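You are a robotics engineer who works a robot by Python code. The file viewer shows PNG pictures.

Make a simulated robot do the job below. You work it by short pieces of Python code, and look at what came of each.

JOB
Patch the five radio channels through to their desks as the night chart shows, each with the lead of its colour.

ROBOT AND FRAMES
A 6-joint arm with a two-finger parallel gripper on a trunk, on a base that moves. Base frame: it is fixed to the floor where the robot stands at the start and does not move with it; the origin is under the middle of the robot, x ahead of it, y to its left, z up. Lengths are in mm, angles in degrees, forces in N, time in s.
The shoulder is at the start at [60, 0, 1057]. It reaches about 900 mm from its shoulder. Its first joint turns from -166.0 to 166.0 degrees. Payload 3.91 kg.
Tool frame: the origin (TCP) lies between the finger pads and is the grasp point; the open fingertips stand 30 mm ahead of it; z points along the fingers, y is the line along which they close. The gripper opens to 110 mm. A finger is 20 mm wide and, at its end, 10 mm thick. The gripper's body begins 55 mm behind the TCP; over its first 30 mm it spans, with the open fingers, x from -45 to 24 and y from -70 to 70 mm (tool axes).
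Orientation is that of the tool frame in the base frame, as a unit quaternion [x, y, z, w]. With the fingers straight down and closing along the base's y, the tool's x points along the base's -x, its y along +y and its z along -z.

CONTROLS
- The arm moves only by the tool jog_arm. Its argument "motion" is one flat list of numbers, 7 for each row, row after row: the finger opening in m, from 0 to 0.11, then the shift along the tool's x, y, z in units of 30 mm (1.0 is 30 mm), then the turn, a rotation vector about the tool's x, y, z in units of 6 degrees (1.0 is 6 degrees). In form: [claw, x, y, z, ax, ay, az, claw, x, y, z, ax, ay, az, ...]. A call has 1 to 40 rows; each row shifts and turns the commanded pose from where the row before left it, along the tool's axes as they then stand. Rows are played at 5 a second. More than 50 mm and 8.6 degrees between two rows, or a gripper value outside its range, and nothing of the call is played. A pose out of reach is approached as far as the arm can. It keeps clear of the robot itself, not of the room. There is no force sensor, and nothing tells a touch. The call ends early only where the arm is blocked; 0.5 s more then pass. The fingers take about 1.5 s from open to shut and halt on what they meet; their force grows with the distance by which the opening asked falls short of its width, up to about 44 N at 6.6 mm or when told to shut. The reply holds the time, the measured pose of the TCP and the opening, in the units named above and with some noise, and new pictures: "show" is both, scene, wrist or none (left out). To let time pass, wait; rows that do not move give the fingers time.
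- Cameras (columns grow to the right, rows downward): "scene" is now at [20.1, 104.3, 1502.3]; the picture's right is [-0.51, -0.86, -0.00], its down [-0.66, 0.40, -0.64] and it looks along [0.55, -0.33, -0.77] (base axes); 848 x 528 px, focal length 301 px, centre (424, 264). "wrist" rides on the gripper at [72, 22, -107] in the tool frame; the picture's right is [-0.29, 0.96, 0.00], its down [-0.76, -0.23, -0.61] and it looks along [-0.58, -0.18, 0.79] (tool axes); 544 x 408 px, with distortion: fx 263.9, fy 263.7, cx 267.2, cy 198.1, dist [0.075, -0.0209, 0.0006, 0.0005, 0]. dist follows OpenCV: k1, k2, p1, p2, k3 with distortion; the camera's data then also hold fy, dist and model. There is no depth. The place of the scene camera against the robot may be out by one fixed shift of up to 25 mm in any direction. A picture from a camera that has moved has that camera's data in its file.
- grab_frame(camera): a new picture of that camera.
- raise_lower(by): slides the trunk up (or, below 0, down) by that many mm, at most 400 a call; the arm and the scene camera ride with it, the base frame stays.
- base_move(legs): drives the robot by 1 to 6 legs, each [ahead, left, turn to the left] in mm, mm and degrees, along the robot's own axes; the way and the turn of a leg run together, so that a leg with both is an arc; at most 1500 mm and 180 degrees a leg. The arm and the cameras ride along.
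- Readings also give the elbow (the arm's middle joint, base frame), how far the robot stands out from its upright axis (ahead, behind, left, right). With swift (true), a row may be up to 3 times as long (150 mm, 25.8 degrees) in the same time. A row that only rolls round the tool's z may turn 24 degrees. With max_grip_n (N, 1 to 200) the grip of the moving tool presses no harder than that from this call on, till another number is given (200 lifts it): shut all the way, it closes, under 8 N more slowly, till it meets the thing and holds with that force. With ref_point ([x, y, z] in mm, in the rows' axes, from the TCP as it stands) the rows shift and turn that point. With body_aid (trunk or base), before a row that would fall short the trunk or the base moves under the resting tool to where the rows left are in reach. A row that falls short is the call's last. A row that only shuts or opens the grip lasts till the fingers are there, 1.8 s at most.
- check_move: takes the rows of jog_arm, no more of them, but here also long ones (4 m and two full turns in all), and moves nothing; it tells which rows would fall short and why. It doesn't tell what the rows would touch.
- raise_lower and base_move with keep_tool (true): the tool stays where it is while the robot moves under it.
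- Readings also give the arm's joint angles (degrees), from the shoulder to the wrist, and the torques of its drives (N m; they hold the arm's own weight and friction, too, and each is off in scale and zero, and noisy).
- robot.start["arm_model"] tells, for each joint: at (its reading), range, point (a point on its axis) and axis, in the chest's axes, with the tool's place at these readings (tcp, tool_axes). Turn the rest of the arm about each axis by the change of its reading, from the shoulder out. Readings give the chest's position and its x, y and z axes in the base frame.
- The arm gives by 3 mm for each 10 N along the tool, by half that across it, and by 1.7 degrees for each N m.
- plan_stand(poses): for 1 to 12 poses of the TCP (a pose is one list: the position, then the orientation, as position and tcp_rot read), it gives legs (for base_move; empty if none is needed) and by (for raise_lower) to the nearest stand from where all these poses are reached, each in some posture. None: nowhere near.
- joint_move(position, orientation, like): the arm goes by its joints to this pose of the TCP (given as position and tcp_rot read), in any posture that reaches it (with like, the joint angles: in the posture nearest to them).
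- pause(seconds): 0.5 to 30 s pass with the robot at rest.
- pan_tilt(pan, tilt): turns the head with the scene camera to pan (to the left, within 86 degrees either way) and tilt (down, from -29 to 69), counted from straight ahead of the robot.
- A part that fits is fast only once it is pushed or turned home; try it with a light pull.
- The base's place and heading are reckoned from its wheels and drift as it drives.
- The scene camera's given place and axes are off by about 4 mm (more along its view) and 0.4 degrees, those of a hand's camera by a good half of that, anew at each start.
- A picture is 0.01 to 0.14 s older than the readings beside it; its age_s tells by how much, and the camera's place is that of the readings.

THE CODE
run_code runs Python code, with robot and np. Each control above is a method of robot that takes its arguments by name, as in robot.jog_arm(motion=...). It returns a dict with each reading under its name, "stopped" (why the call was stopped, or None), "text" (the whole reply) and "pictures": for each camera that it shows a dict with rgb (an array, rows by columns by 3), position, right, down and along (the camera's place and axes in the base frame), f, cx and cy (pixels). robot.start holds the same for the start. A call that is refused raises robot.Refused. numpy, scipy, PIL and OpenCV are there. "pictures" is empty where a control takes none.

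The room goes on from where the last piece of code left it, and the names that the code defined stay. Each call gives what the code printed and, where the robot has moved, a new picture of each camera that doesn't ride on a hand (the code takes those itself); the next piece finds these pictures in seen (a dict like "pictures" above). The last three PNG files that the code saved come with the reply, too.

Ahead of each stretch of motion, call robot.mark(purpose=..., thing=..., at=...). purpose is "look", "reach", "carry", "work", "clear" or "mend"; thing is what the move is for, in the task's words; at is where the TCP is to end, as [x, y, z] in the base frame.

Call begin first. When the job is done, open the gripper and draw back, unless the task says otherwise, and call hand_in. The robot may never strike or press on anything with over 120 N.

Request:
begin()

```text
The code runs in /workdir/runs/start0.
t: 0.0
position: [170.3, -391.6, 1084.6]
tcp_rot: [0.001, 1.0, 0.0, 0.0]
finger_gap: 109.8
joint angles: [74.4, 19.2, 0.0, 86.7, 0.0, 74.1, -74.4]
joint torques: [0.14, -12.26, 0.4, -6.72, 0.0, -0.02, -0.08]
elbow: [86.6, -89.9, 1411.6]
trunk travel left (down, up): [-497.0, 93.0]
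robot x, y, heading: [0.7, -2.3, -0.2]
stands out: [296.0, 296.0, 296.0, 462.0]
chest position: [0.2, -0.0, 1056.9]
chest axes: [[1.0, 0.0, 0.0001], [0.0, 1.0, 0.0003], [-0.0001, -0.0003, 1.0]]
head pan, tilt: [-30.9, 50.4]
at 0 s; pictures: scene
```

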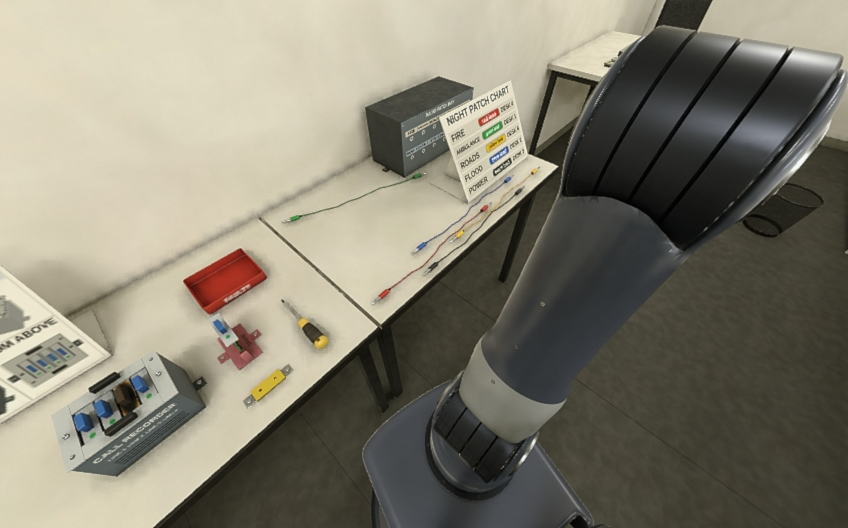

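```python
import cv2, json
from PIL import Image
s=robot.start
for k,v in s.items():
    if k!='pictures': print(k,':',v)
for c,p in s['pictures'].items():
    print(c,{k:v for k,v in p.items() if k!='rgb'})
im=s['pictures']['scene']['rgb']
crop=im[60:320,260:580]
Image.fromarray(cv2.resize(crop,None,fx=4,fy=4,interpolation=cv2.INTER_CUBIC)).save('a.png')
r=robot.grab_frame(camera='wrist')
print(r['text'])
Image.fromarray(r['pictures']['wrist']['rgb']).save('w.png')
print({k:v for k,v in r['pictures']['wrist'].items() if k!='rgb'})
```

```text
stopped : None
text : t: 0.0
position: [170.3, -391.6, 1084.6]
tcp_rot: [0.001, 1.0, 0.0, 0.0]
finger_gap: 109.8
joint angles: [74.4, 19.2, 0.0, 86.7, 0.0, 74.1, -74.4]
joint torques: [0.14, -12.26, 0.4, -6.72, 0.0, -0.02, -0.08]
elbow: [86.6, -89.9, 1411.6]
trunk travel left (down, up): [-497.0, 93.0]
robot x, y, heading: [0.7, -2.3, -0.2]
stands out: [296.0, 296.0, 296.0, 462.0]
chest position: [0.2, -0.0, 1056.9]
chest axes: [[1.0, 0.0, 0.0001], [0.0, 1.0, 0.0003], [-0.0001, -0.0003, 1.0]]
head pan, tilt: [-30.9, 50.4]
t : 0.0
position : [170.3, -391.6, 1084.6]
tcp_rot : [0.001, 1.0, 0.0, 0.0]
finger_gap : 109.8
joint angles : [74.4, 19.2, 0.0, 86.7, 0.0, 74.1, -74.4]
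joint torques : [0.14, -12.26, 0.4, -6.72, 0.0, -0.02, -0.08]
elbow : [86.6, -89.9, 1411.6]
trunk travel left (down, up) : [-497.0, 93.0]
robot x, y, heading : [0.7, -2.3, -0.2]
stands out : [296.0, 296.0, 296.0, 462.0]
chest position : [0.2, -0.0, 1056.9]
chest axes : [[1.0, 0.0, 0.0001], [0.0, 1.0, 0.0003], [-0.0001, -0.0003, 1.0]]
head pan, tilt : [-30.9, 50.4]
arm_model : {'at': [74.36, 19.24, 0.0, 86.65, -0.01, 74.11, -74.36], 'range': [[-164.0, 164.0], [-84.0, 118.0], [0.0, 0.0], [2.0, 152.0], [-164.0, 164.0], [-115.0, 115.0], [-172.0, 172.0]], 'point': [[60.1, 0.3, -165.5], [60.1, 0.4, 0.2], [69.8, -34.2, 103.3], [84.8, -87.7, 353.7], [110.5, -179.4, 295.5], [169.7, -391.1, 233.0], [169.7, -391.1, 163.0]], 'axis': [[-0.0001, -0.0003, -1.0], [0.963, 0.2696, -0.0002], [0.0, 0.0, 0.0], [0.963, 0.2696, -0.0002], [0.2593, -0.9263, -0.2735], [0.963, 0.2696, -0.0002], [-0.0001, -0.0004, -1.0]], 'slides': [False, False, False, False, False, False, False], 'tcp': [169.7, -391.1, 28.0], 'tool_axes': [[-1.0, -0.0001, 0.0001], [-0.0001, 1.0, -0.0004], [-0.0001, -0.0004, -1.0]]}
scene {'position': array([  20.1,  104.3, 1502.3]), 'right': array([-5.129e-01, -8.585e-01, -3.000e-04]), 'down': array([-0.661 ,  0.3952, -0.6379]), 'along': array([ 0.5477, -0.3269, -0.7701]), 'f': 300.9, 'cx': 424.0, 'cy': 264.0, 'age_s': 0.053}
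wrist {'position': array([  98.3, -370.4, 1192.3]), 'right': array([ 2.910e-01,  9.567e-01, -7.000e-04]), 'down': array([ 0.761 , -0.2311,  0.6062]), 'along': array([ 0.5798, -0.1769, -0.7953]), 'f': 263.9, 'cx': 267.2, 'cy': 198.1, 'fy': 263.7, 'dist': array([ 0.075 , -0.0209,  0.0006,  0.0005,  0.    ]), 'model': 'radial', 'age_s': 0.041}
taken
{'position': array([  98.3, -370.4, 1192.3]), 'right': array([ 2.910e-01,  9.567e-01, -7.000e-04]), 'down': array([ 0.761 , -0.2311,  0.6062]), 'along': array([ 0.5798, -0.1769, -0.7953]), 'f': 263.9, 'cx': 267.2, 'cy': 198.1, 'fy': 263.7, 'dist': array([ 0.075 , -0.0209,  0.0006,  0.0005,  0.    ]), 'model': 'radial', 'age_s': 0.041}
at 0 s; pictures: a.png, w.png
```

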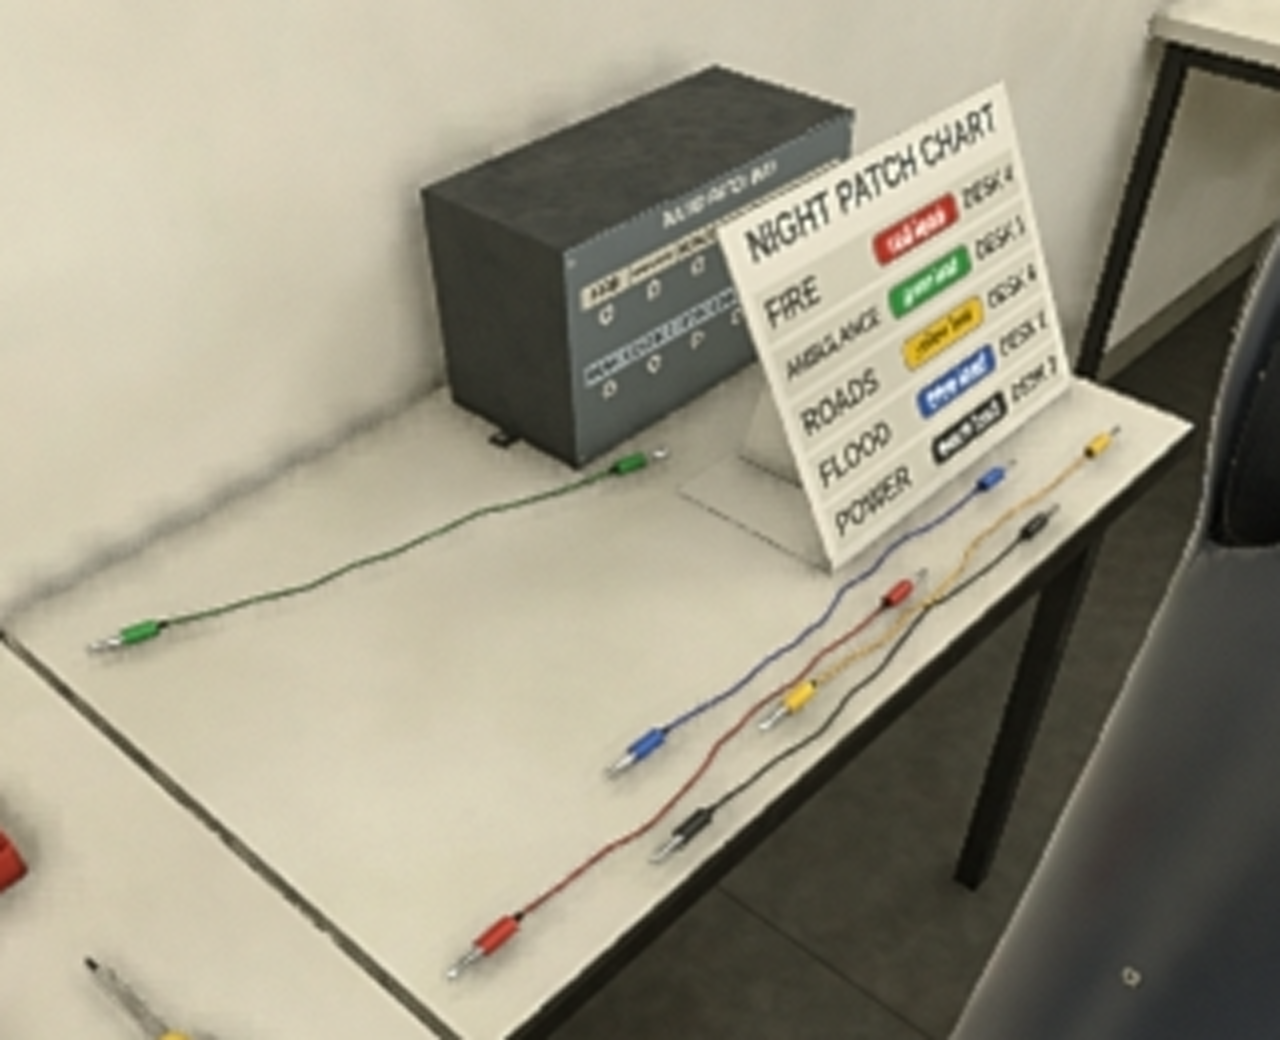

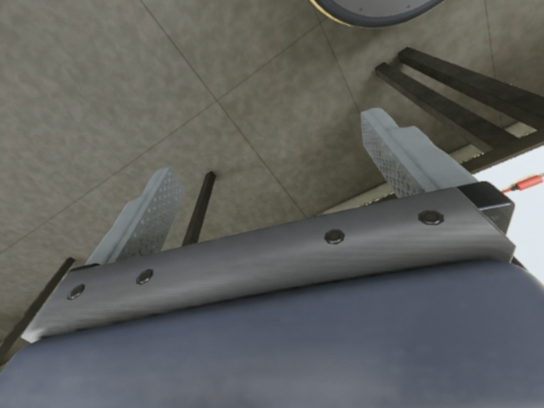

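```python
def ray(p,u,v):
    if 'dist' in p and p['dist'] is not None:
        K=np.array([[p['f'],0,p['cx']],[0,p.get('fy',p['f']),p['cy']],[0,0,1]])
        xy=cv2.undistortPoints(np.array([[[u,v]]],float),K,np.array(p['dist'],float))[0,0]
    else:
        xy=np.array([(u-p['cx'])/p['f'],(v-p['cy'])/p['f']])
    d=np.array(p['along'])+xy[0]*np.array(p['right'])+xy[1]*np.array(p['down'])
    return np.array(p['position'],float),d/np.linalg.norm(d)
def onz(p,u,v,z):
    o,d=ray(p,u,v); return o+d*(z-o[2])/d[2]
def proj(p,X):
    X=np.atleast_2d(np.array(X,float))-np.array(p['position'])
    c=np.stack([X@np.array(p['right']),X@np.array(p['down']),X@np.array(p['along'])],1)
    x=c[:,0]/c[:,2];y=c[:,1]/c[:,2]
    if 'dist' in p and p['dist'] is not None:
        k1,k2,p1,p2,k3=p['dist']; r2=x*x+y*y; R=1+k1*r2+k2*r2**2+k3*r2**3
        x,y=x*R+2*p1*x*y+p2*(r2+2*x*x), y*R+p1*(r2+2*y*y)+2*p2*x*y
    return np.stack([p['f']*x+p['cx'],p.get('fy',p['f'])*y+p['cy']],1)
P0=s['pictures']['scene']
np.set_printoptions(precision=1,suppress=True,linewidth=160)
print('legs',onz(P0,502,281,0),onz(P0,394,396,0),onz(P0,384,410,0))
for z in (700,750,800,850):
    print(z,[onz(P0,*q,z) for q in [(558,166),(381,327),(260,218),(404,177),(373,160),(468,203),(528,155)]])
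```

```text
legs [ 723.3 -877.9    0. ] [462.1   7.1   0. ] [430.8  75.    0. ]
700 [array([  782.6, -1090.9,   700. ]), array([448.6,  -3.6, 700. ]), array([1127.7,  200.5,  700. ]), array([1078.9, -421.9,  700. ]), array([1280.1, -359.9,  700. ]), array([ 779.7, -562.4,  700. ]), array([  927.7, -1036.8,   700. ])]
750 [array([  735.1, -1016.4,   750. ]), array([421.9,   3.2, 750. ]), array([1058.7,  194.5,  750. ]), array([1013. , -389.1,  750. ]), array([1201.6, -331. ,  750. ]), array([ 732.3, -520.9,  750. ]), array([ 871.1, -965.7,  750. ])]
800 [array([ 687.6, -941.9,  800. ]), array([395.2,   9.9, 800. ]), array([989.7, 188.5, 800. ]), array([ 947. , -356.3,  800. ]), array([1123.1, -302.1,  800. ]), array([ 685. , -479.3,  800. ]), array([ 814.6, -894.6,  800. ])]
850 [array([ 640. , -867.4,  850. ]), array([368.5,  16.6, 850. ]), array([920.6, 182.5, 850. ]), array([ 881. , -323.5,  850. ]), array([1044.5, -273.1,  850. ]), array([ 637.7, -437.8,  850. ]), array([ 758. , -823.4,  850. ])]
at 0 s; pictures: none, as the robot has not moved
```

```python
ZT=750
A=onz(P0,381,327,ZT);B=onz(P0,558,166,ZT)
e=(B-A);e/=np.linalg.norm(e); n=np.array([-e[1],e[0],0])
def tb(X): return np.array([(X-A)@n,(X-A)@e,X[2]])
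def c2(u,v): return (260+(u+.5)/4-.5,60+(v+.5)/4-.5)
print(np.degrees(np.arctan2(n[1],n[0])))
def above(p,uv,X):
    o,d=ray(p,*uv); t=((X-o)[:2]@d[:2])/(d[:2]@d[:2]); return o+t*d
b0=onz(P0,*c2(578,467),ZT); print('bay fl',tb(b0)); bt=above(P0,c2(562,250),b0);print(tb(bt))
for q in [(422,192),(716,65),(854,111)]: print(tb(onz(P0,*c2(*q),bt[2])))
print('chart',[tb(onz(P0,*c2(*q),ZT)) for q in [(832,572),(1072,380),(680,490)]])
for nm,q in dict(g1=(140,632),g2=(630,463),b1=(648,743),b2=(991,480),r1=(497,933),r2=(898,593),y1=(800,697),y2=(1098,445),k1=(692,825),k2=(1036,524)).items():
    print(nm,tb(onz(P0,*c2(*q),ZT+7)))
print('robot',tb(np.array([0,0,0.])))
```

```text
17.075676343355713
bay fl [452.6 552.2 750. ]
[454.6 550.1 982. ]
[643.3 544.  982. ]
[646.1 995.3 982. ]
[446.6 992.9 982. ]
chart [array([145.3, 593. , 750. ]), array([ 147.9, 1059.8,  750. ]), array([344.3, 594.3, 750. ])]
g1 [562.5  88.7 757. ]
g2 [409.2 587.3 757. ]
b1 [120.3 298.9 757. ]
b2 [107.6 818.1 757. ]
r1 [ 73.3  80.4 757. ]
r2 [ 75.3 602.4 757. ]
y1 [ 58.6 428.9 757. ]
y2 [ 56.2 950.6 757. ]
k1 [ 33.7 256.1 757. ]
k2 [ 33.5 783.9 757. ]
robot [-404.2 -120.9    0. ]
at 0 s; pictures: none, as the robot has not moved
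```

```python
def onplane(p,uv,X0,N):
    o,d=ray(p,*uv); return o+d*((X0-o)@N)/(d@N)
cl=onz(P0,*c2(832,572),ZT); cr=onz(P0,*c2(1072,380),ZT)
print(tb(onplane(P0,c2(718,228),cl,e)),tb(onplane(P0,c2(1002,83),cr,e)))
print('bin',tb(onz(P0,765,232,0)),'far table',tb(onz(P0,548,65,750)),tb(onz(P0,610,32,750)))
for q in [(606,315),(655,290),(699,265),(610,388),(654,364),(698,340),(737,317)]:
    print(tb(onplane(P0,c2(*q),b0,n)))
Image.fromarray(cv2.resize(im[70:210,355:545],None,fx=7,fy=7,interpolation=cv2.INTER_LANCZOS4)).save('a.png')
```

```text
[ 305.3  593.  1032.7] [ 311.5 1059.8 1023.6]
bin [-1121.8  2551.1     0. ] far table [ 645.  2220.6  750. ] [ 635.5 3374.4  750. ]
[452.6 602.8 899.7]
[452.6 675.4 898.1]
[452.6 744.2 899.3]
[452.6 605.  819.3]
[452.6 673.5 817.3]
[452.6 745.9 815.1]
[452.6 813.3 815.3]
at 0 s; pictures: a.png
```

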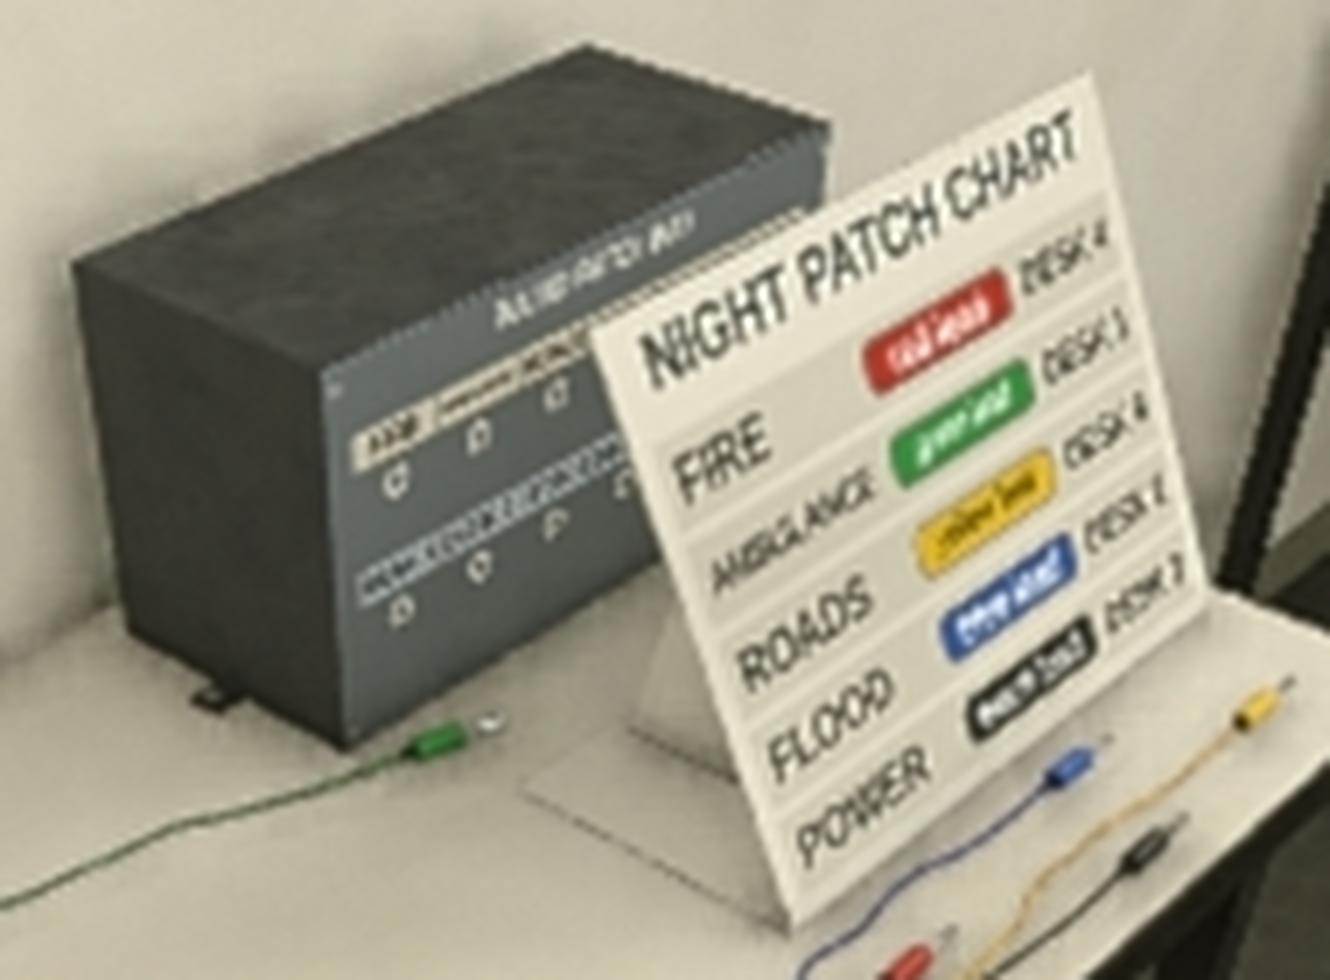

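```python
for z in (700,750,800,850): print(z,[onz(P0,*q,z) for q in [(364,447),(385,412),(440,385),(378,520),(540,440),(592,510),(490,498)]])
print([tb(onz(P0,*c2(*q),ZT)) for q in [(742,455),(795,488)]])
W0=s['pictures']['wrist']
for z in (0,100,200,300): print(z,[onz(W0,*q,z) for q in [(310,2),(340,22),(375,27),(410,19),(443,2)]])
Image.fromarray(cv2.resize(im[340:528,330:630],None,fx=4,fy=4,interpolation=cv2.INTER_LANCZOS4)).save('a.png')
Image.fromarray(cv2.resize(im[250:430,0:200],None,fx=5,fy=5,interpolation=cv2.INTER_LANCZOS4)).save('b.png')
```

```text
700 [array([191.9, 162.9, 700. ]), array([234.1,  88.6, 700. ]), array([219.1, -62.6, 700. ]), array([ 59.1, 190.2, 700. ]), array([  -5.6, -195.1,  700. ]), array([-153.2, -195.8,  700. ]), array([-29.9, -27.4, 700. ])]
750 [array([181.2, 159.3, 750. ]), array([220.7,  89.6, 750. ]), array([206.7, -52.2, 750. ]), array([ 56.6, 184.9, 750. ]), array([  -4. , -176.5,  750. ]), array([-142.4, -177.1,  750. ]), array([-26.7, -19.2, 750. ])]
800 [array([170.5, 155.6, 800. ]), array([207.4,  90.5, 800. ]), array([194.3, -41.8, 800. ]), array([ 54.2, 179.5, 800. ]), array([  -2.4, -157.8,  800. ]), array([-131.6, -158.4,  800. ]), array([-23.6, -11. , 800. ])]
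850 [array([159.8, 152. , 850. ]), array([194.1,  91.5, 850. ]), array([181.9, -31.4, 850. ]), array([ 51.8, 174.1, 850. ]), array([  -0.8, -139.1,  850. ]), array([-120.8, -139.7,  850. ]), array([-20.5,  -2.8, 850. ])]
[array([336.5, 686.8, 750. ]), array([257. , 677.8, 750. ])]
0 [array([ 173.6, -235.6,    0. ]), array([ 263.4, -141.1,    0. ]), array([318.4, -20. ,   0. ]), array([332.9, 100.5,   0. ]), array([317.4, 206.8,   0. ])]
100 [array([ 167.2, -246.9,  100. ]), array([ 249.6, -160.3,  100. ]), array([300. , -49.4, 100. ]), array([313.3,  61. , 100. ]), array([299. , 158.4, 100. ])]
200 [array([ 160.9, -258.2,  200. ]), array([ 235.7, -179.6,  200. ]), array([281.5, -78.8, 200. ]), array([293.6,  21.5, 200. ]), array([280.6, 110. , 200. ])]
300 [array([ 154.6, -269.5,  300. ]), array([ 221.9, -198.8,  300. ]), array([ 263. , -108.2,  300. ]), array([273.9, -18. , 300. ]), array([262.2,  61.5, 300. ])]
at 0 s; pictures: a.png, b.png
```

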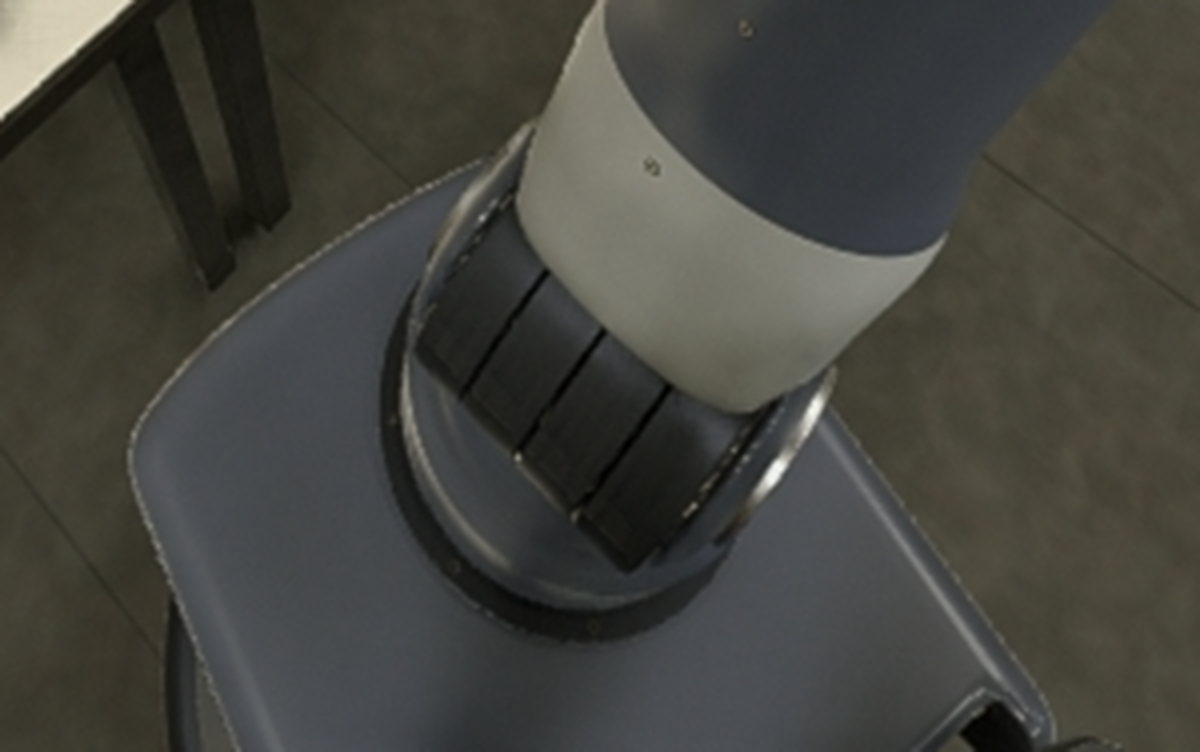

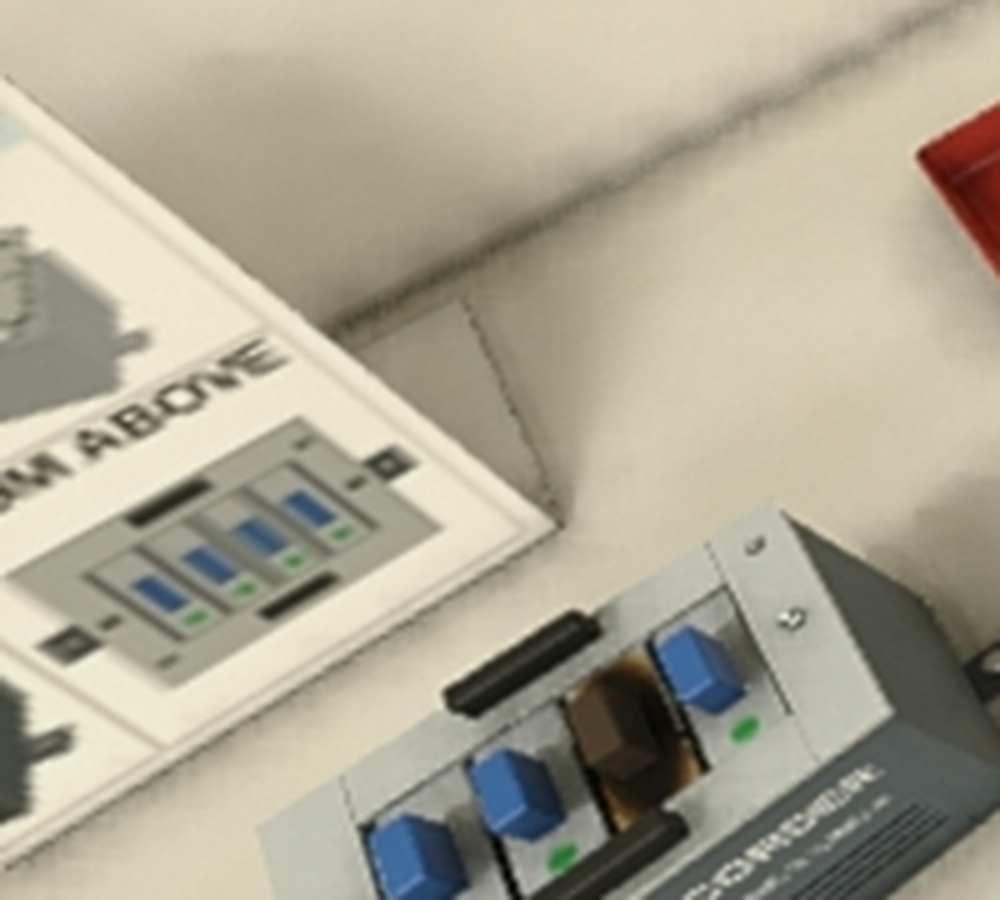

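```python
goal=A+n*(-285)+e*600; goal[2]=0
x0,y0,h0=s['robot x, y, heading']
th=np.radians(17.1-h0); d=goal[:2]-np.array([x0,y0])
a=-(np.radians(h0)+th/2); dl=np.array([[np.cos(a),-np.sin(a)],[np.sin(a),np.cos(a)]])@d/(np.sin(th/2)/(th/2))
print(goal,dl)
tcp_end=goal+np.array([[np.cos(th),-np.sin(th),0],[np.sin(th),np.cos(th),0],[0,0,1]])@np.array(s['position'])
robot.mark(purpose='reach',thing='patch bay and night chart',at=[float(v) for v in tcp_end])
r=robot.base_move(legs=[[float(dl[0]),float(dl[1]),float(np.degrees(th))]])
print(r['text'])
P1a=r['pictures']['scene']
robot.mark(purpose='look',thing='night chart, patch bay and leads',at=r['position'])
r=robot.pan_tilt(pan=0,tilt=52)
print(r['text'])
P1=r['pictures']['scene']
Image.fromarray(P1a['rgb']).save('a.png')
```

```text
[ 325.6 -654.1    0. ] [ 226.5 -695.1]
t: 4.0
position: [619.0, -981.8, 1084.3]
tcp_rot: [-0.159, 0.987, 0.0, 0.0]
finger_gap: 109.8
joint angles: [74.4, 19.3, 0.0, 86.6, 0.0, 74.1, -74.4]
joint torques: [-0.48, -12.64, -0.26, -6.82, 0.04, -0.02, -0.07]
elbow: [440.1, -723.4, 1411.0]
trunk travel left (down, up): [-497.0, 93.0]
robot x, y, heading: [330.9, -662.8, 18.6]
stands out: [296.0, 296.0, 296.0, 462.0]
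chest position: [333.7, -663.1, 1057.0]
chest axes: [[0.9494, 0.3141, 0.0001], [-0.3141, 0.9494, 0.0002], [-0.0001, -0.0002, 1.0]]
head pan, tilt: [-30.9, 50.4]
t: 5.4
position: [618.9, -981.8, 1084.2]
tcp_rot: [-0.159, 0.987, 0.0, 0.0]
finger_gap: 109.8
joint angles: [74.4, 19.3, 0.0, 86.6, 0.0, 74.1, -74.4]
joint torques: [-0.04, -12.04, 0.05, -6.95, 0.05, 0.01, -0.07]
elbow: [440.1, -723.4, 1411.0]
trunk travel left (down, up): [-497.0, 93.0]
robot x, y, heading: [330.8, -662.6, 18.6]
stands out: [296.0, 296.0, 296.0, 462.0]
chest position: [333.7, -663.1, 1057.0]
chest axes: [[0.9494, 0.314, 0.0001], [-0.314, 0.9494, 0.0003], [0.0, -0.0003, 1.0]]
head pan, tilt: [0.0, 52.0]
at 5 s; pictures: scene, a.png
```

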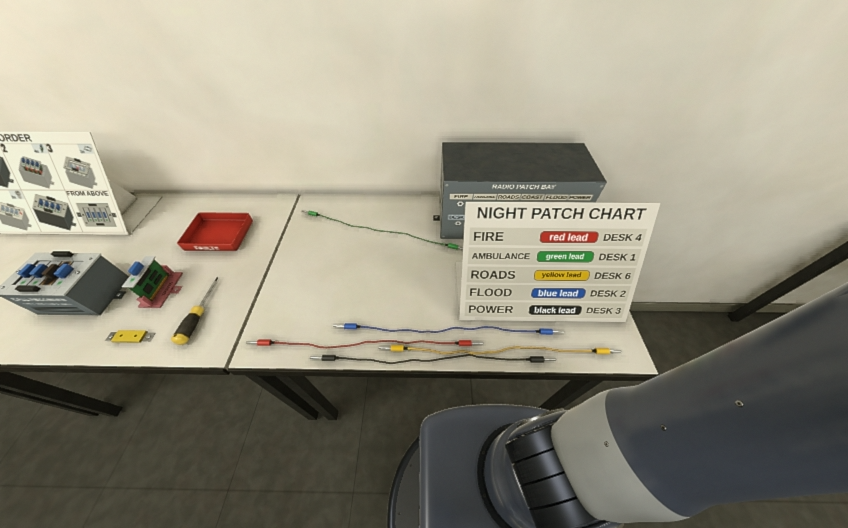

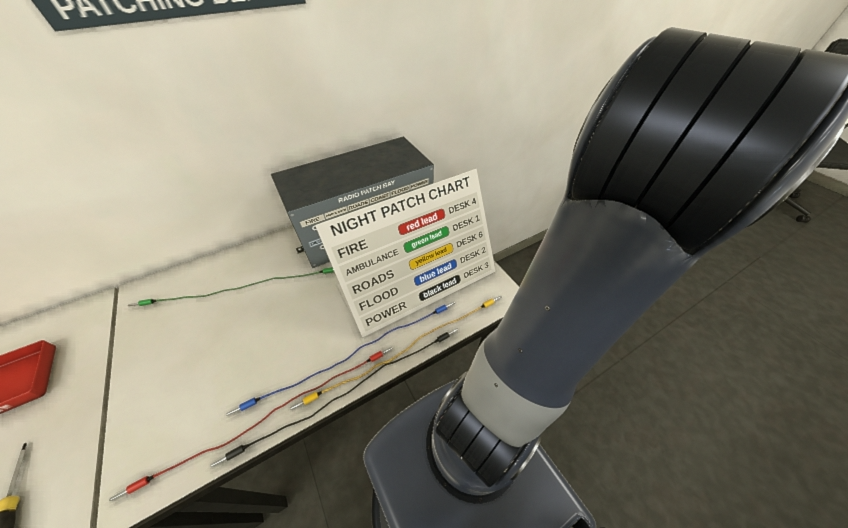

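```python
def avg(cam='scene',k=6):
    ps=[robot.grab_frame(camera=cam)['pictures'][cam] for _ in range(k)]
    p=dict(ps[0]); p['rgb']=np.mean([q['rgb'] for q in ps],0).round().astype(np.uint8)
    for key in ('position','right','down','along'): p[key]=np.mean([q[key] for q in ps],0)
    return p
def zoom(p,x0,y0,x1,y1,k,name):
    Image.fromarray(cv2.resize(p['rgb'][y0:y1,x0:x1],None,fx=k,fy=k,interpolation=cv2.INTER_CUBIC)).save(name)
    return lambda u,v:(x0+(u+.5)/k-.5,y0+(v+.5)/k-.5)
P1=avg()
np.set_printoptions(precision=3)
print({k:v for k,v in P1.items() if k!='rgb'})
za=zoom(P1,425,130,675,330,6,'a.png')
zb=zoom(P1,220,300,670,390,4,'b.png')
zc=zoom(P1a,260,125,510,345,6,'c.png')
```

```text
{'position': array([ 316.3, -508.9, 1499.6]), 'right': array([ 0.314, -0.949, -0.   ]), 'down': array([-0.748, -0.247, -0.616]), 'along': array([ 0.585,  0.194, -0.788]), 'f': 300.9, 'cx': 424.0, 'cy': 264.0, 'age_s': 0.025}
at 5 s; pictures: a.png, b.png, c.png
```

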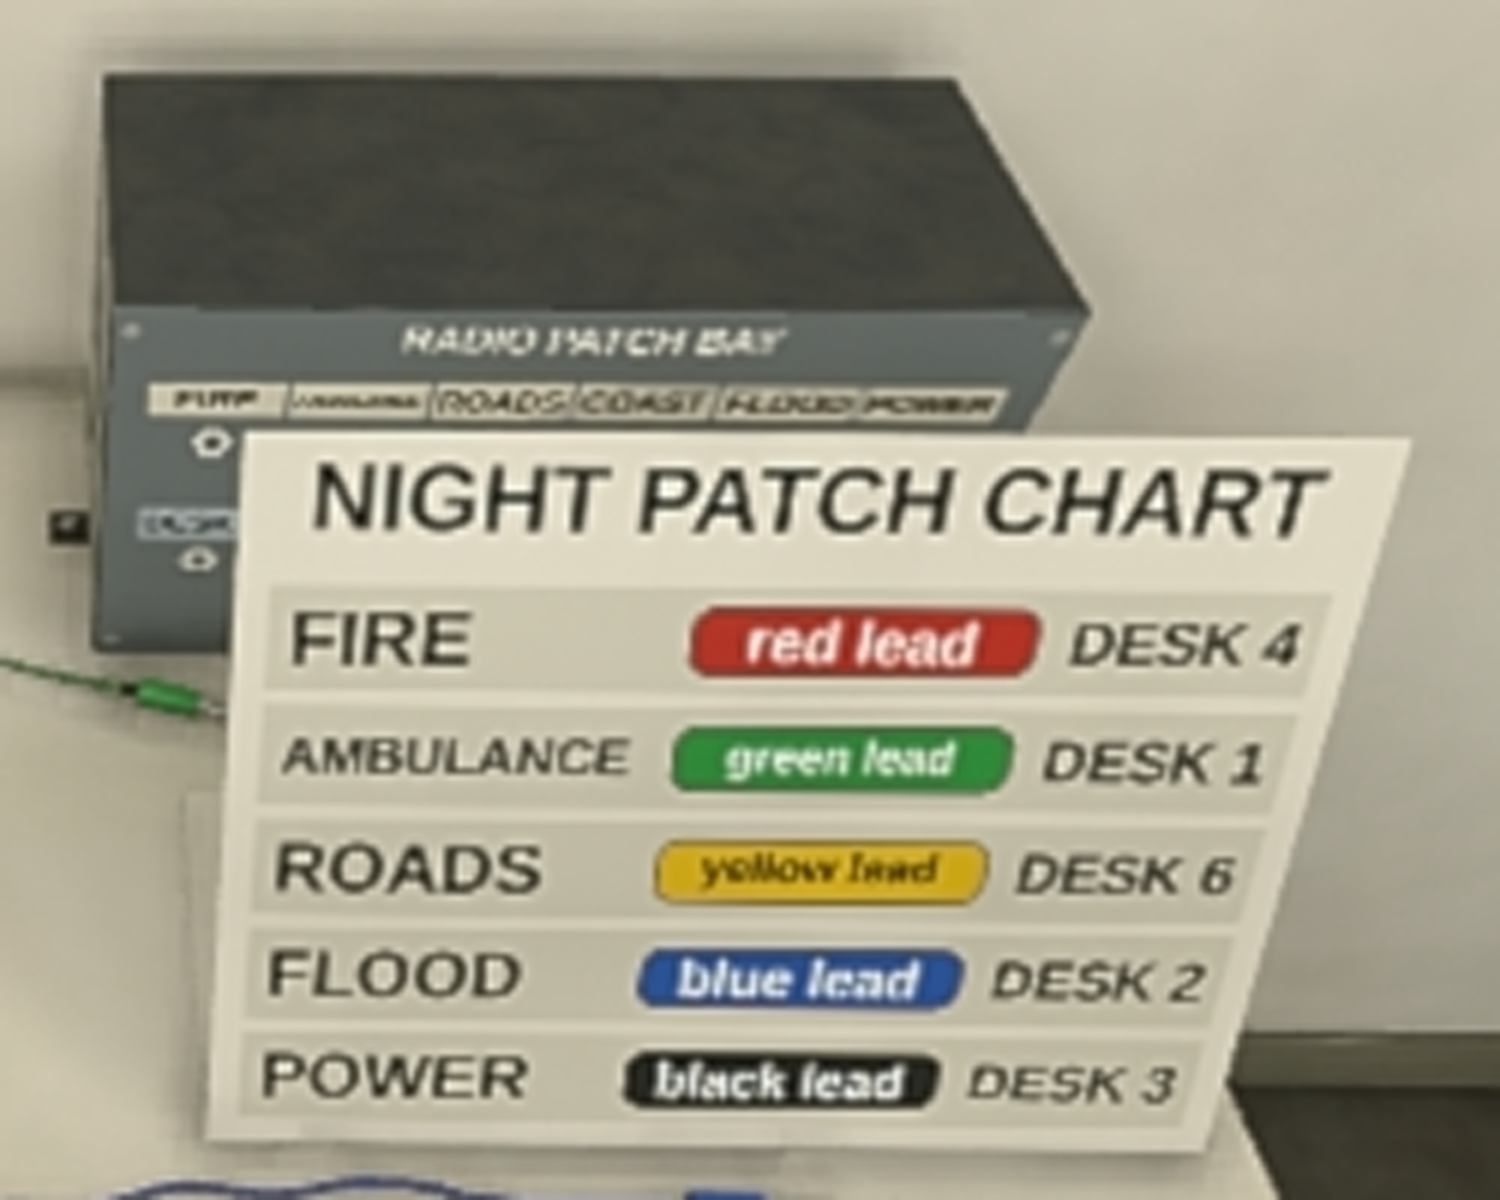

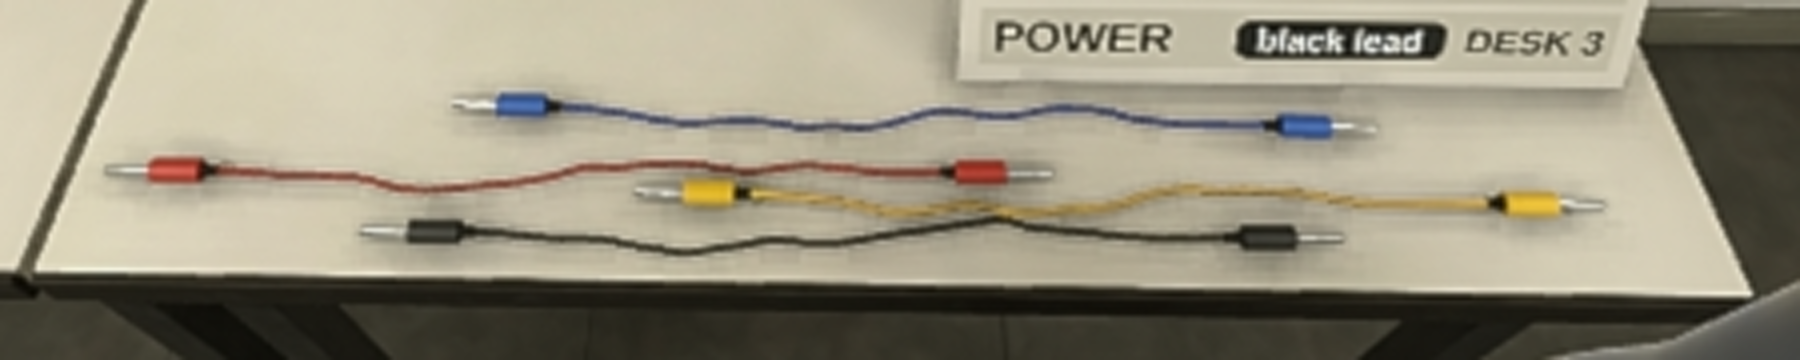

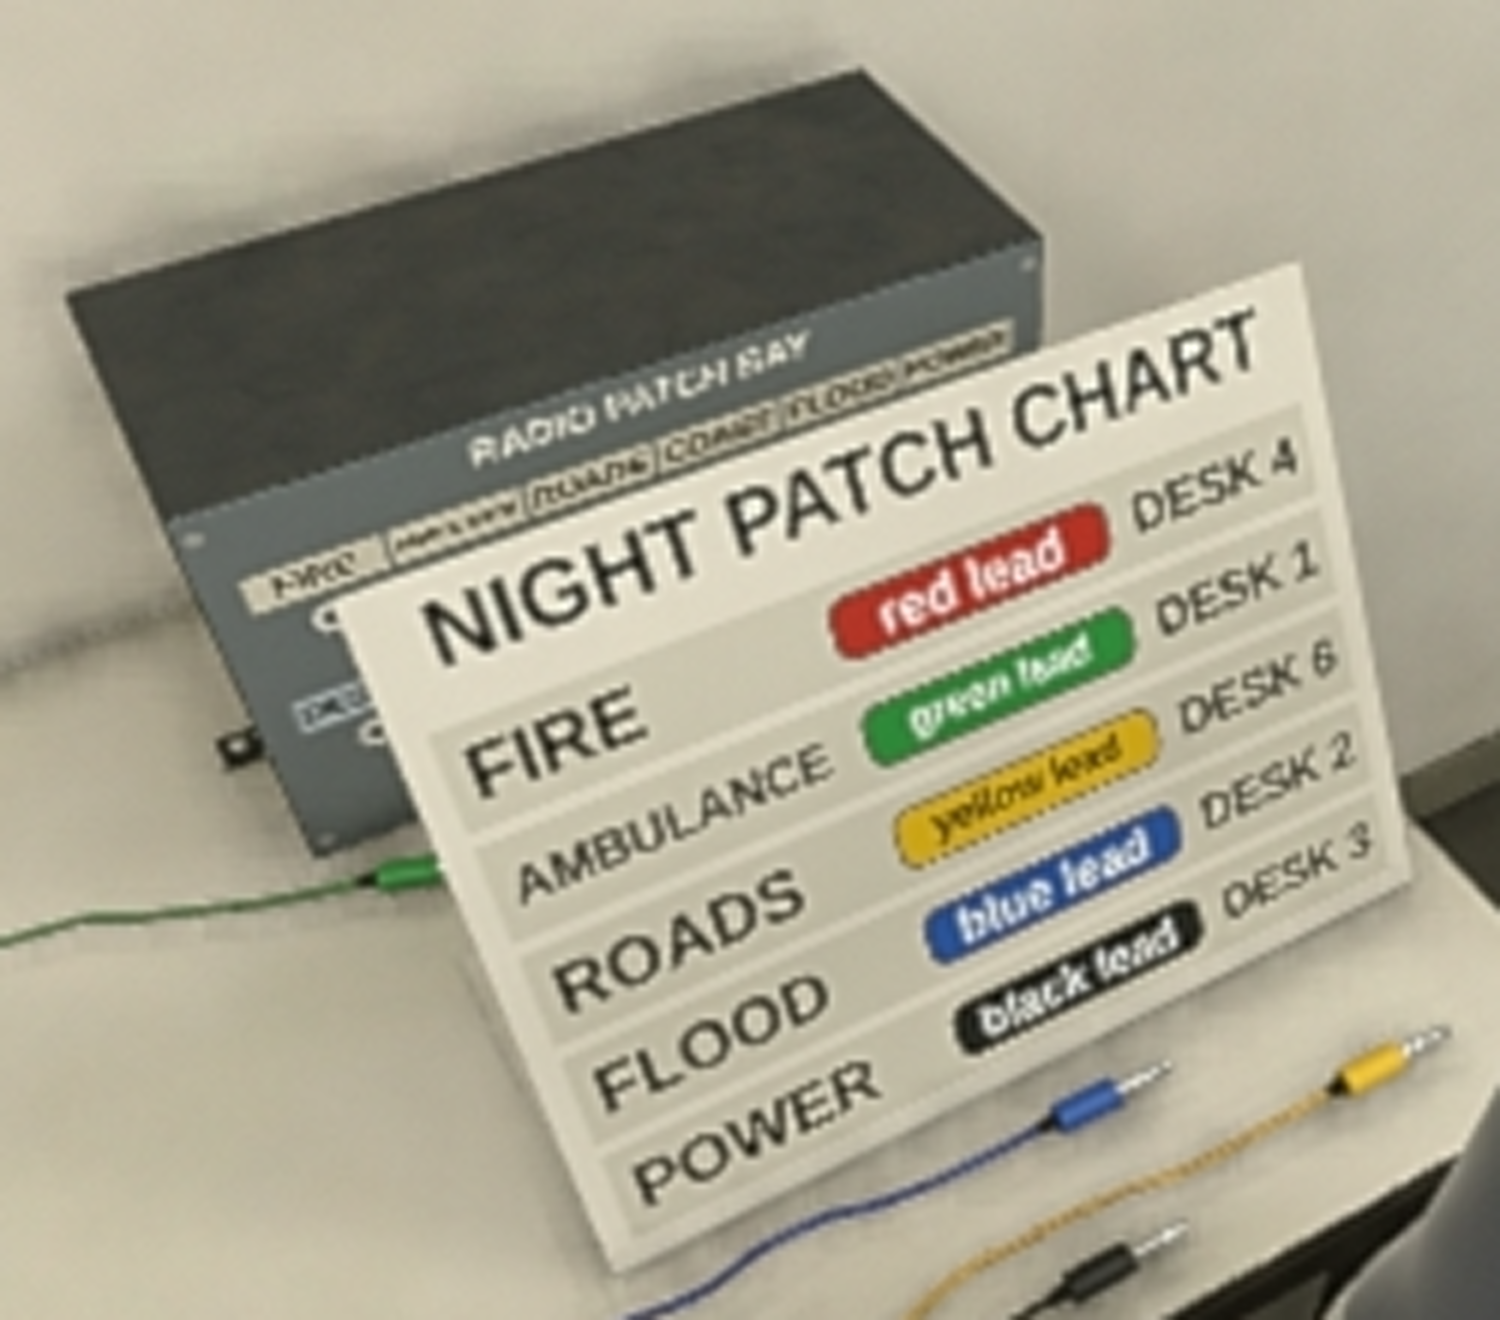

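```python
def tri(obs):
    M=np.zeros((3,3));b=np.zeros(3);R=[]
    for p,uv in obs:
        o,d=ray(p,*uv);Q=np.eye(3)-np.outer(d,d);M+=Q;b+=Q@o;R.append((o,Q))
    X=np.linalg.solve(M,b); return X,max(np.linalg.norm(Q@(X-o)) for o,Q in R)
np.set_printoptions(precision=1)
pairs={'bay_bl':(c2(578,467),za(93,651)),'bay_tl':(c2(562,250),za(113,305)),'bay_tr':(c2(854,111),za(1091,313)),'bay_back_l':(c2(422,192),za(104,74)),
'ch_bl':(c2(832,572),za(208,1139)),'ch_br':(c2(1072,380),za(1204,1152)),'ch_tl':(c2(718,228),za(244,433)),'ch_tr':(c2(1002,83),za(1412,438)),'ch_foot':(c2(680,490),za(187,793)),
'b1':(c2(648,743),zb(522,104)),'b2':(c2(991,480),zb(1306,126)),'r1':(c2(497,933),zb(175,169)),'r2':(c2(898,593),zb(980,172)),'y1':(c2(800,697),zb(708,192)),'y2':(c2(1098,445),zb(1532,203)),'k1':(c2(692,825),zb(434,231)),'k2':(c2(1036,524),zb(1268,237)),
'tc':(c2(1192,426),zb(1752,296)),'j1':(c2(606,315),za(211,442)),'d1':(c2(610,388),za(197,560))}
for k,(a,b) in pairs.items():
    X,err=tri([(P0,a),(P1,b)]); print(k,X,round(err,1),tb(X))
```

```text
bay_bl [ 943.  -354.5  806.6] 0.8 [393.1 494.9 806.6]
bay_tl [ 946.1 -353.2 1020.4] 0.9 [ 396.5  494.6 1020.4]
bay_tr [1066.6 -751.5 1020.3] 3.9 [ 394.7  910.7 1020.3]
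bay_back_l [1120.1 -298.7 1019.1] 3.1 [ 578.8  493.6 1019.1]
ch_bl [ 690.9 -480.8  798.3] 1.5 [115.1 541.7 798.3]
ch_br [ 809.3 -881.3  810.1] 2.5 [110.7 959.3 810.1]
ch_tl [ 828.8 -434.  1065.7] 1.0 [ 260.6  537.4 1065.7]
ch_tr [ 953.6 -835.9 1065. ] 4.7 [ 261.9  958.3 1065. ]
ch_foot [ 868.  -425.3  801.6] 3.1 [300.6 540.5 801.6]
b1 [ 584.7 -223.8  806.5] 0.2 [ 89.  264.8 806.5]
b2 [ 723.8 -695.9  802.1] 3.2 [ 83.3 756.9 802.1]
r1 [481.  -42.2 806.6] 1.5 [ 43.2  60.7 806.6]
r2 [ 631.  -508.9  804.4] 1.4 [ 49.6 550.9 804.4]
y1 [ 566.6 -356.8  806.3] 1.3 [ 32.7 386.6 806.3]
y2 [ 714.3 -828.5  802.5] 3.8 [ 35.3 880.9 802.5]
k1 [ 496.2 -210.6  804.3] 0.7 [  8.2 226.2 804.3]
k2 [ 641.8 -678.6  808. ] 2.8 [ 10.  716.3 808. ]
tc [ 701.4 -953.9  790.4] 4.2 [-13.8 996.9 790.4]
j1 [ 959.9 -400.4  944.6] 1.9 [395.8 543.7 944.6]
d1 [ 957.7 -400.8  871.6] 1.8 [393.6 543.5 871.6]
at 5 s; pictures: none, as the robot has not moved
```

```python
from scipy.spatial.transform import Rotation as Rot
ZT=798
a_=onz(P1,*zb(32,272),ZT); b_=onz(P1,*zb(1752,296),ZT)
print('edge',np.degrees(np.arctan2(*(b_-a_)[1::-1]))+90)
a2=onz(P1,*za(113,305),1020); b2=onz(P1,*za(1091,313),1020)
print('bay',np.degrees(np.arctan2(*(b2-a2)[1::-1]))+90,np.linalg.norm(b2-a2))
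a3=onz(P1,*za(208,1139),ZT); b3=onz(P1,*za(1204,1152),ZT)
print('chart',np.degrees(np.arctan2(*(b3-a3)[1::-1]))+90,np.linalg.norm(b3-a3))
HW=17.6
RW=Rot.from_euler('z',HW,degrees=True).as_matrix(); OW=np.array([333.7,-663.1,0])
def toW(X): return (np.array(X,float)-OW)@RW
def toB(X): return np.array(X,float)@RW.T+OW
def camW(p):
    q=dict(p); q['position']=toW(p['position'])
    for k in ('right','down','along'): q[k]=np.array(p[k])@RW
    return q
C1=camW(P1)
print('edge',toW(a_),toW(b_),'back',onz(C1,299,194,ZT))
for k,(a,b) in pairs.items():
    z={'bay_tl':1020,'bay_tr':1020,'bay_back_l':1020,'ch_tl':1065,'ch_tr':1065,'j1':944,'d1':871}.get(k,ZT+(8 if len(k)==2 and k!='tc' else 0))
    print(k,onz(C1,*b,z))
print('g',onz(C1,311,213,ZT+8),onz(C1,*za(168,697),ZT+8))
print('tcp',toW(r['position']))
print('plug',[onz(C1,*zb(*q),ZT+8) for q in [(105,170),(149,170),(201,170),(217,170),(175,157),(175,182)]])
```

```text
edge 17.505592314097726
bay 17.522913187689838 419.0122067023519
chart 17.46681101173941 426.827848845223
edge [266.  613.4 798. ] [ 264.4 -382.7  798. ] back [894.2 615.3 798. ]
bay_bl [683.3 109.4 798. ]
bay_tl [ 679.5  110.2 1020. ]
bay_tr [ 678.9 -308.8 1020. ]
bay_back_l [ 864.4  109.6 1020. ]
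ch_bl [397.5  65.8 798. ]
ch_br [ 396.5 -361.1  798. ]
ch_tl [ 543.5   68.5 1065. ]
ch_tr [ 545.8 -355.7 1065. ]
ch_foot [587.9  64.8 798. ]
b1 [372.5 343.  806. ]
b2 [ 363.5 -147.7  806. ]
r1 [326.8 547.1 806. ]
r2 [330.8  57.4 806. ]
y1 [316.2 221.8 806. ]
y2 [ 315.3 -270.8  806. ]
k1 [290.3 381.4 806. ]
k2 [ 292.7 -108.7  806. ]
tc [ 264.4 -382.7  798. ]
j1 [679.9  60.9 944. ]
d1 [677.2  61.2 871. ]
g [785.7 542.9 806. ] [644.2  72.2 806. ]
tcp [ 175.5 -390.  1084.2]
plug [array([325.6, 589.4, 806. ]), array([325.9, 562.6, 806. ]), array([326.3, 531. , 806. ]), array([326.4, 521.3, 806. ]), array([334.5, 549.7, 806. ]), array([318.5, 544.2, 806. ])]
at 5 s; pictures: none, as the robot has not moved
```

```python
HW=17.5
RW=Rot.from_euler('z',HW,degrees=True).as_matrix()
C1=camW(P1)
def topview(C,z,X0,X1,Y0,Y1,k,name,grid=100,polys=()):
    xs=np.arange(X1,X0,-1/k); ys=np.arange(Y1,Y0,-1/k)
    Yg,Xg=np.meshgrid(ys,xs)
    uv=proj(C,np.stack([Xg.ravel(),Yg.ravel(),np.full(Xg.size,z)],1)).reshape(*Xg.shape,2).astype(np.float32)
    im=cv2.remap(C['rgb'],uv[...,0],uv[...,1],cv2.INTER_CUBIC)
    ov=im.copy()
    for x in range(int(np.ceil(X0/grid))*grid,int(X1),grid):
        v=int((X1-x)*k); cv2.line(ov,(0,v),(im.shape[1],v),(0,160,255),1); cv2.putText(im,str(x),(2,v-2),0,.45,(255,0,0),1);cv2.putText(ov,str(x),(2,v-2),0,.45,(255,0,0),1)
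    for y in range(int(np.ceil(Y0/grid))*grid,int(Y1),grid):
        u=int((Y1-y)*k); cv2.line(ov,(u,0),(u,im.shape[0]),(0,160,255),1); cv2.putText(im,str(y),(u+2,12),0,.45,(255,0,0),1);cv2.putText(ov,str(y),(u+2,12),0,.45,(255,0,0),1)
    im=cv2.addWeighted(im,.7,ov,.3,0)
    for P in polys:
        cv2.polylines(im,[np.array([[(Y1-q[1])*k,(X1-q[0])*k] for q in P],np.int32)],True,(255,0,255),1)
    Image.fromarray(im).save(name)
topview(C1,ZT+4,230,930,-420,950,1.2,'a.png')
```

```text
at 5 s; pictures: a.png
```

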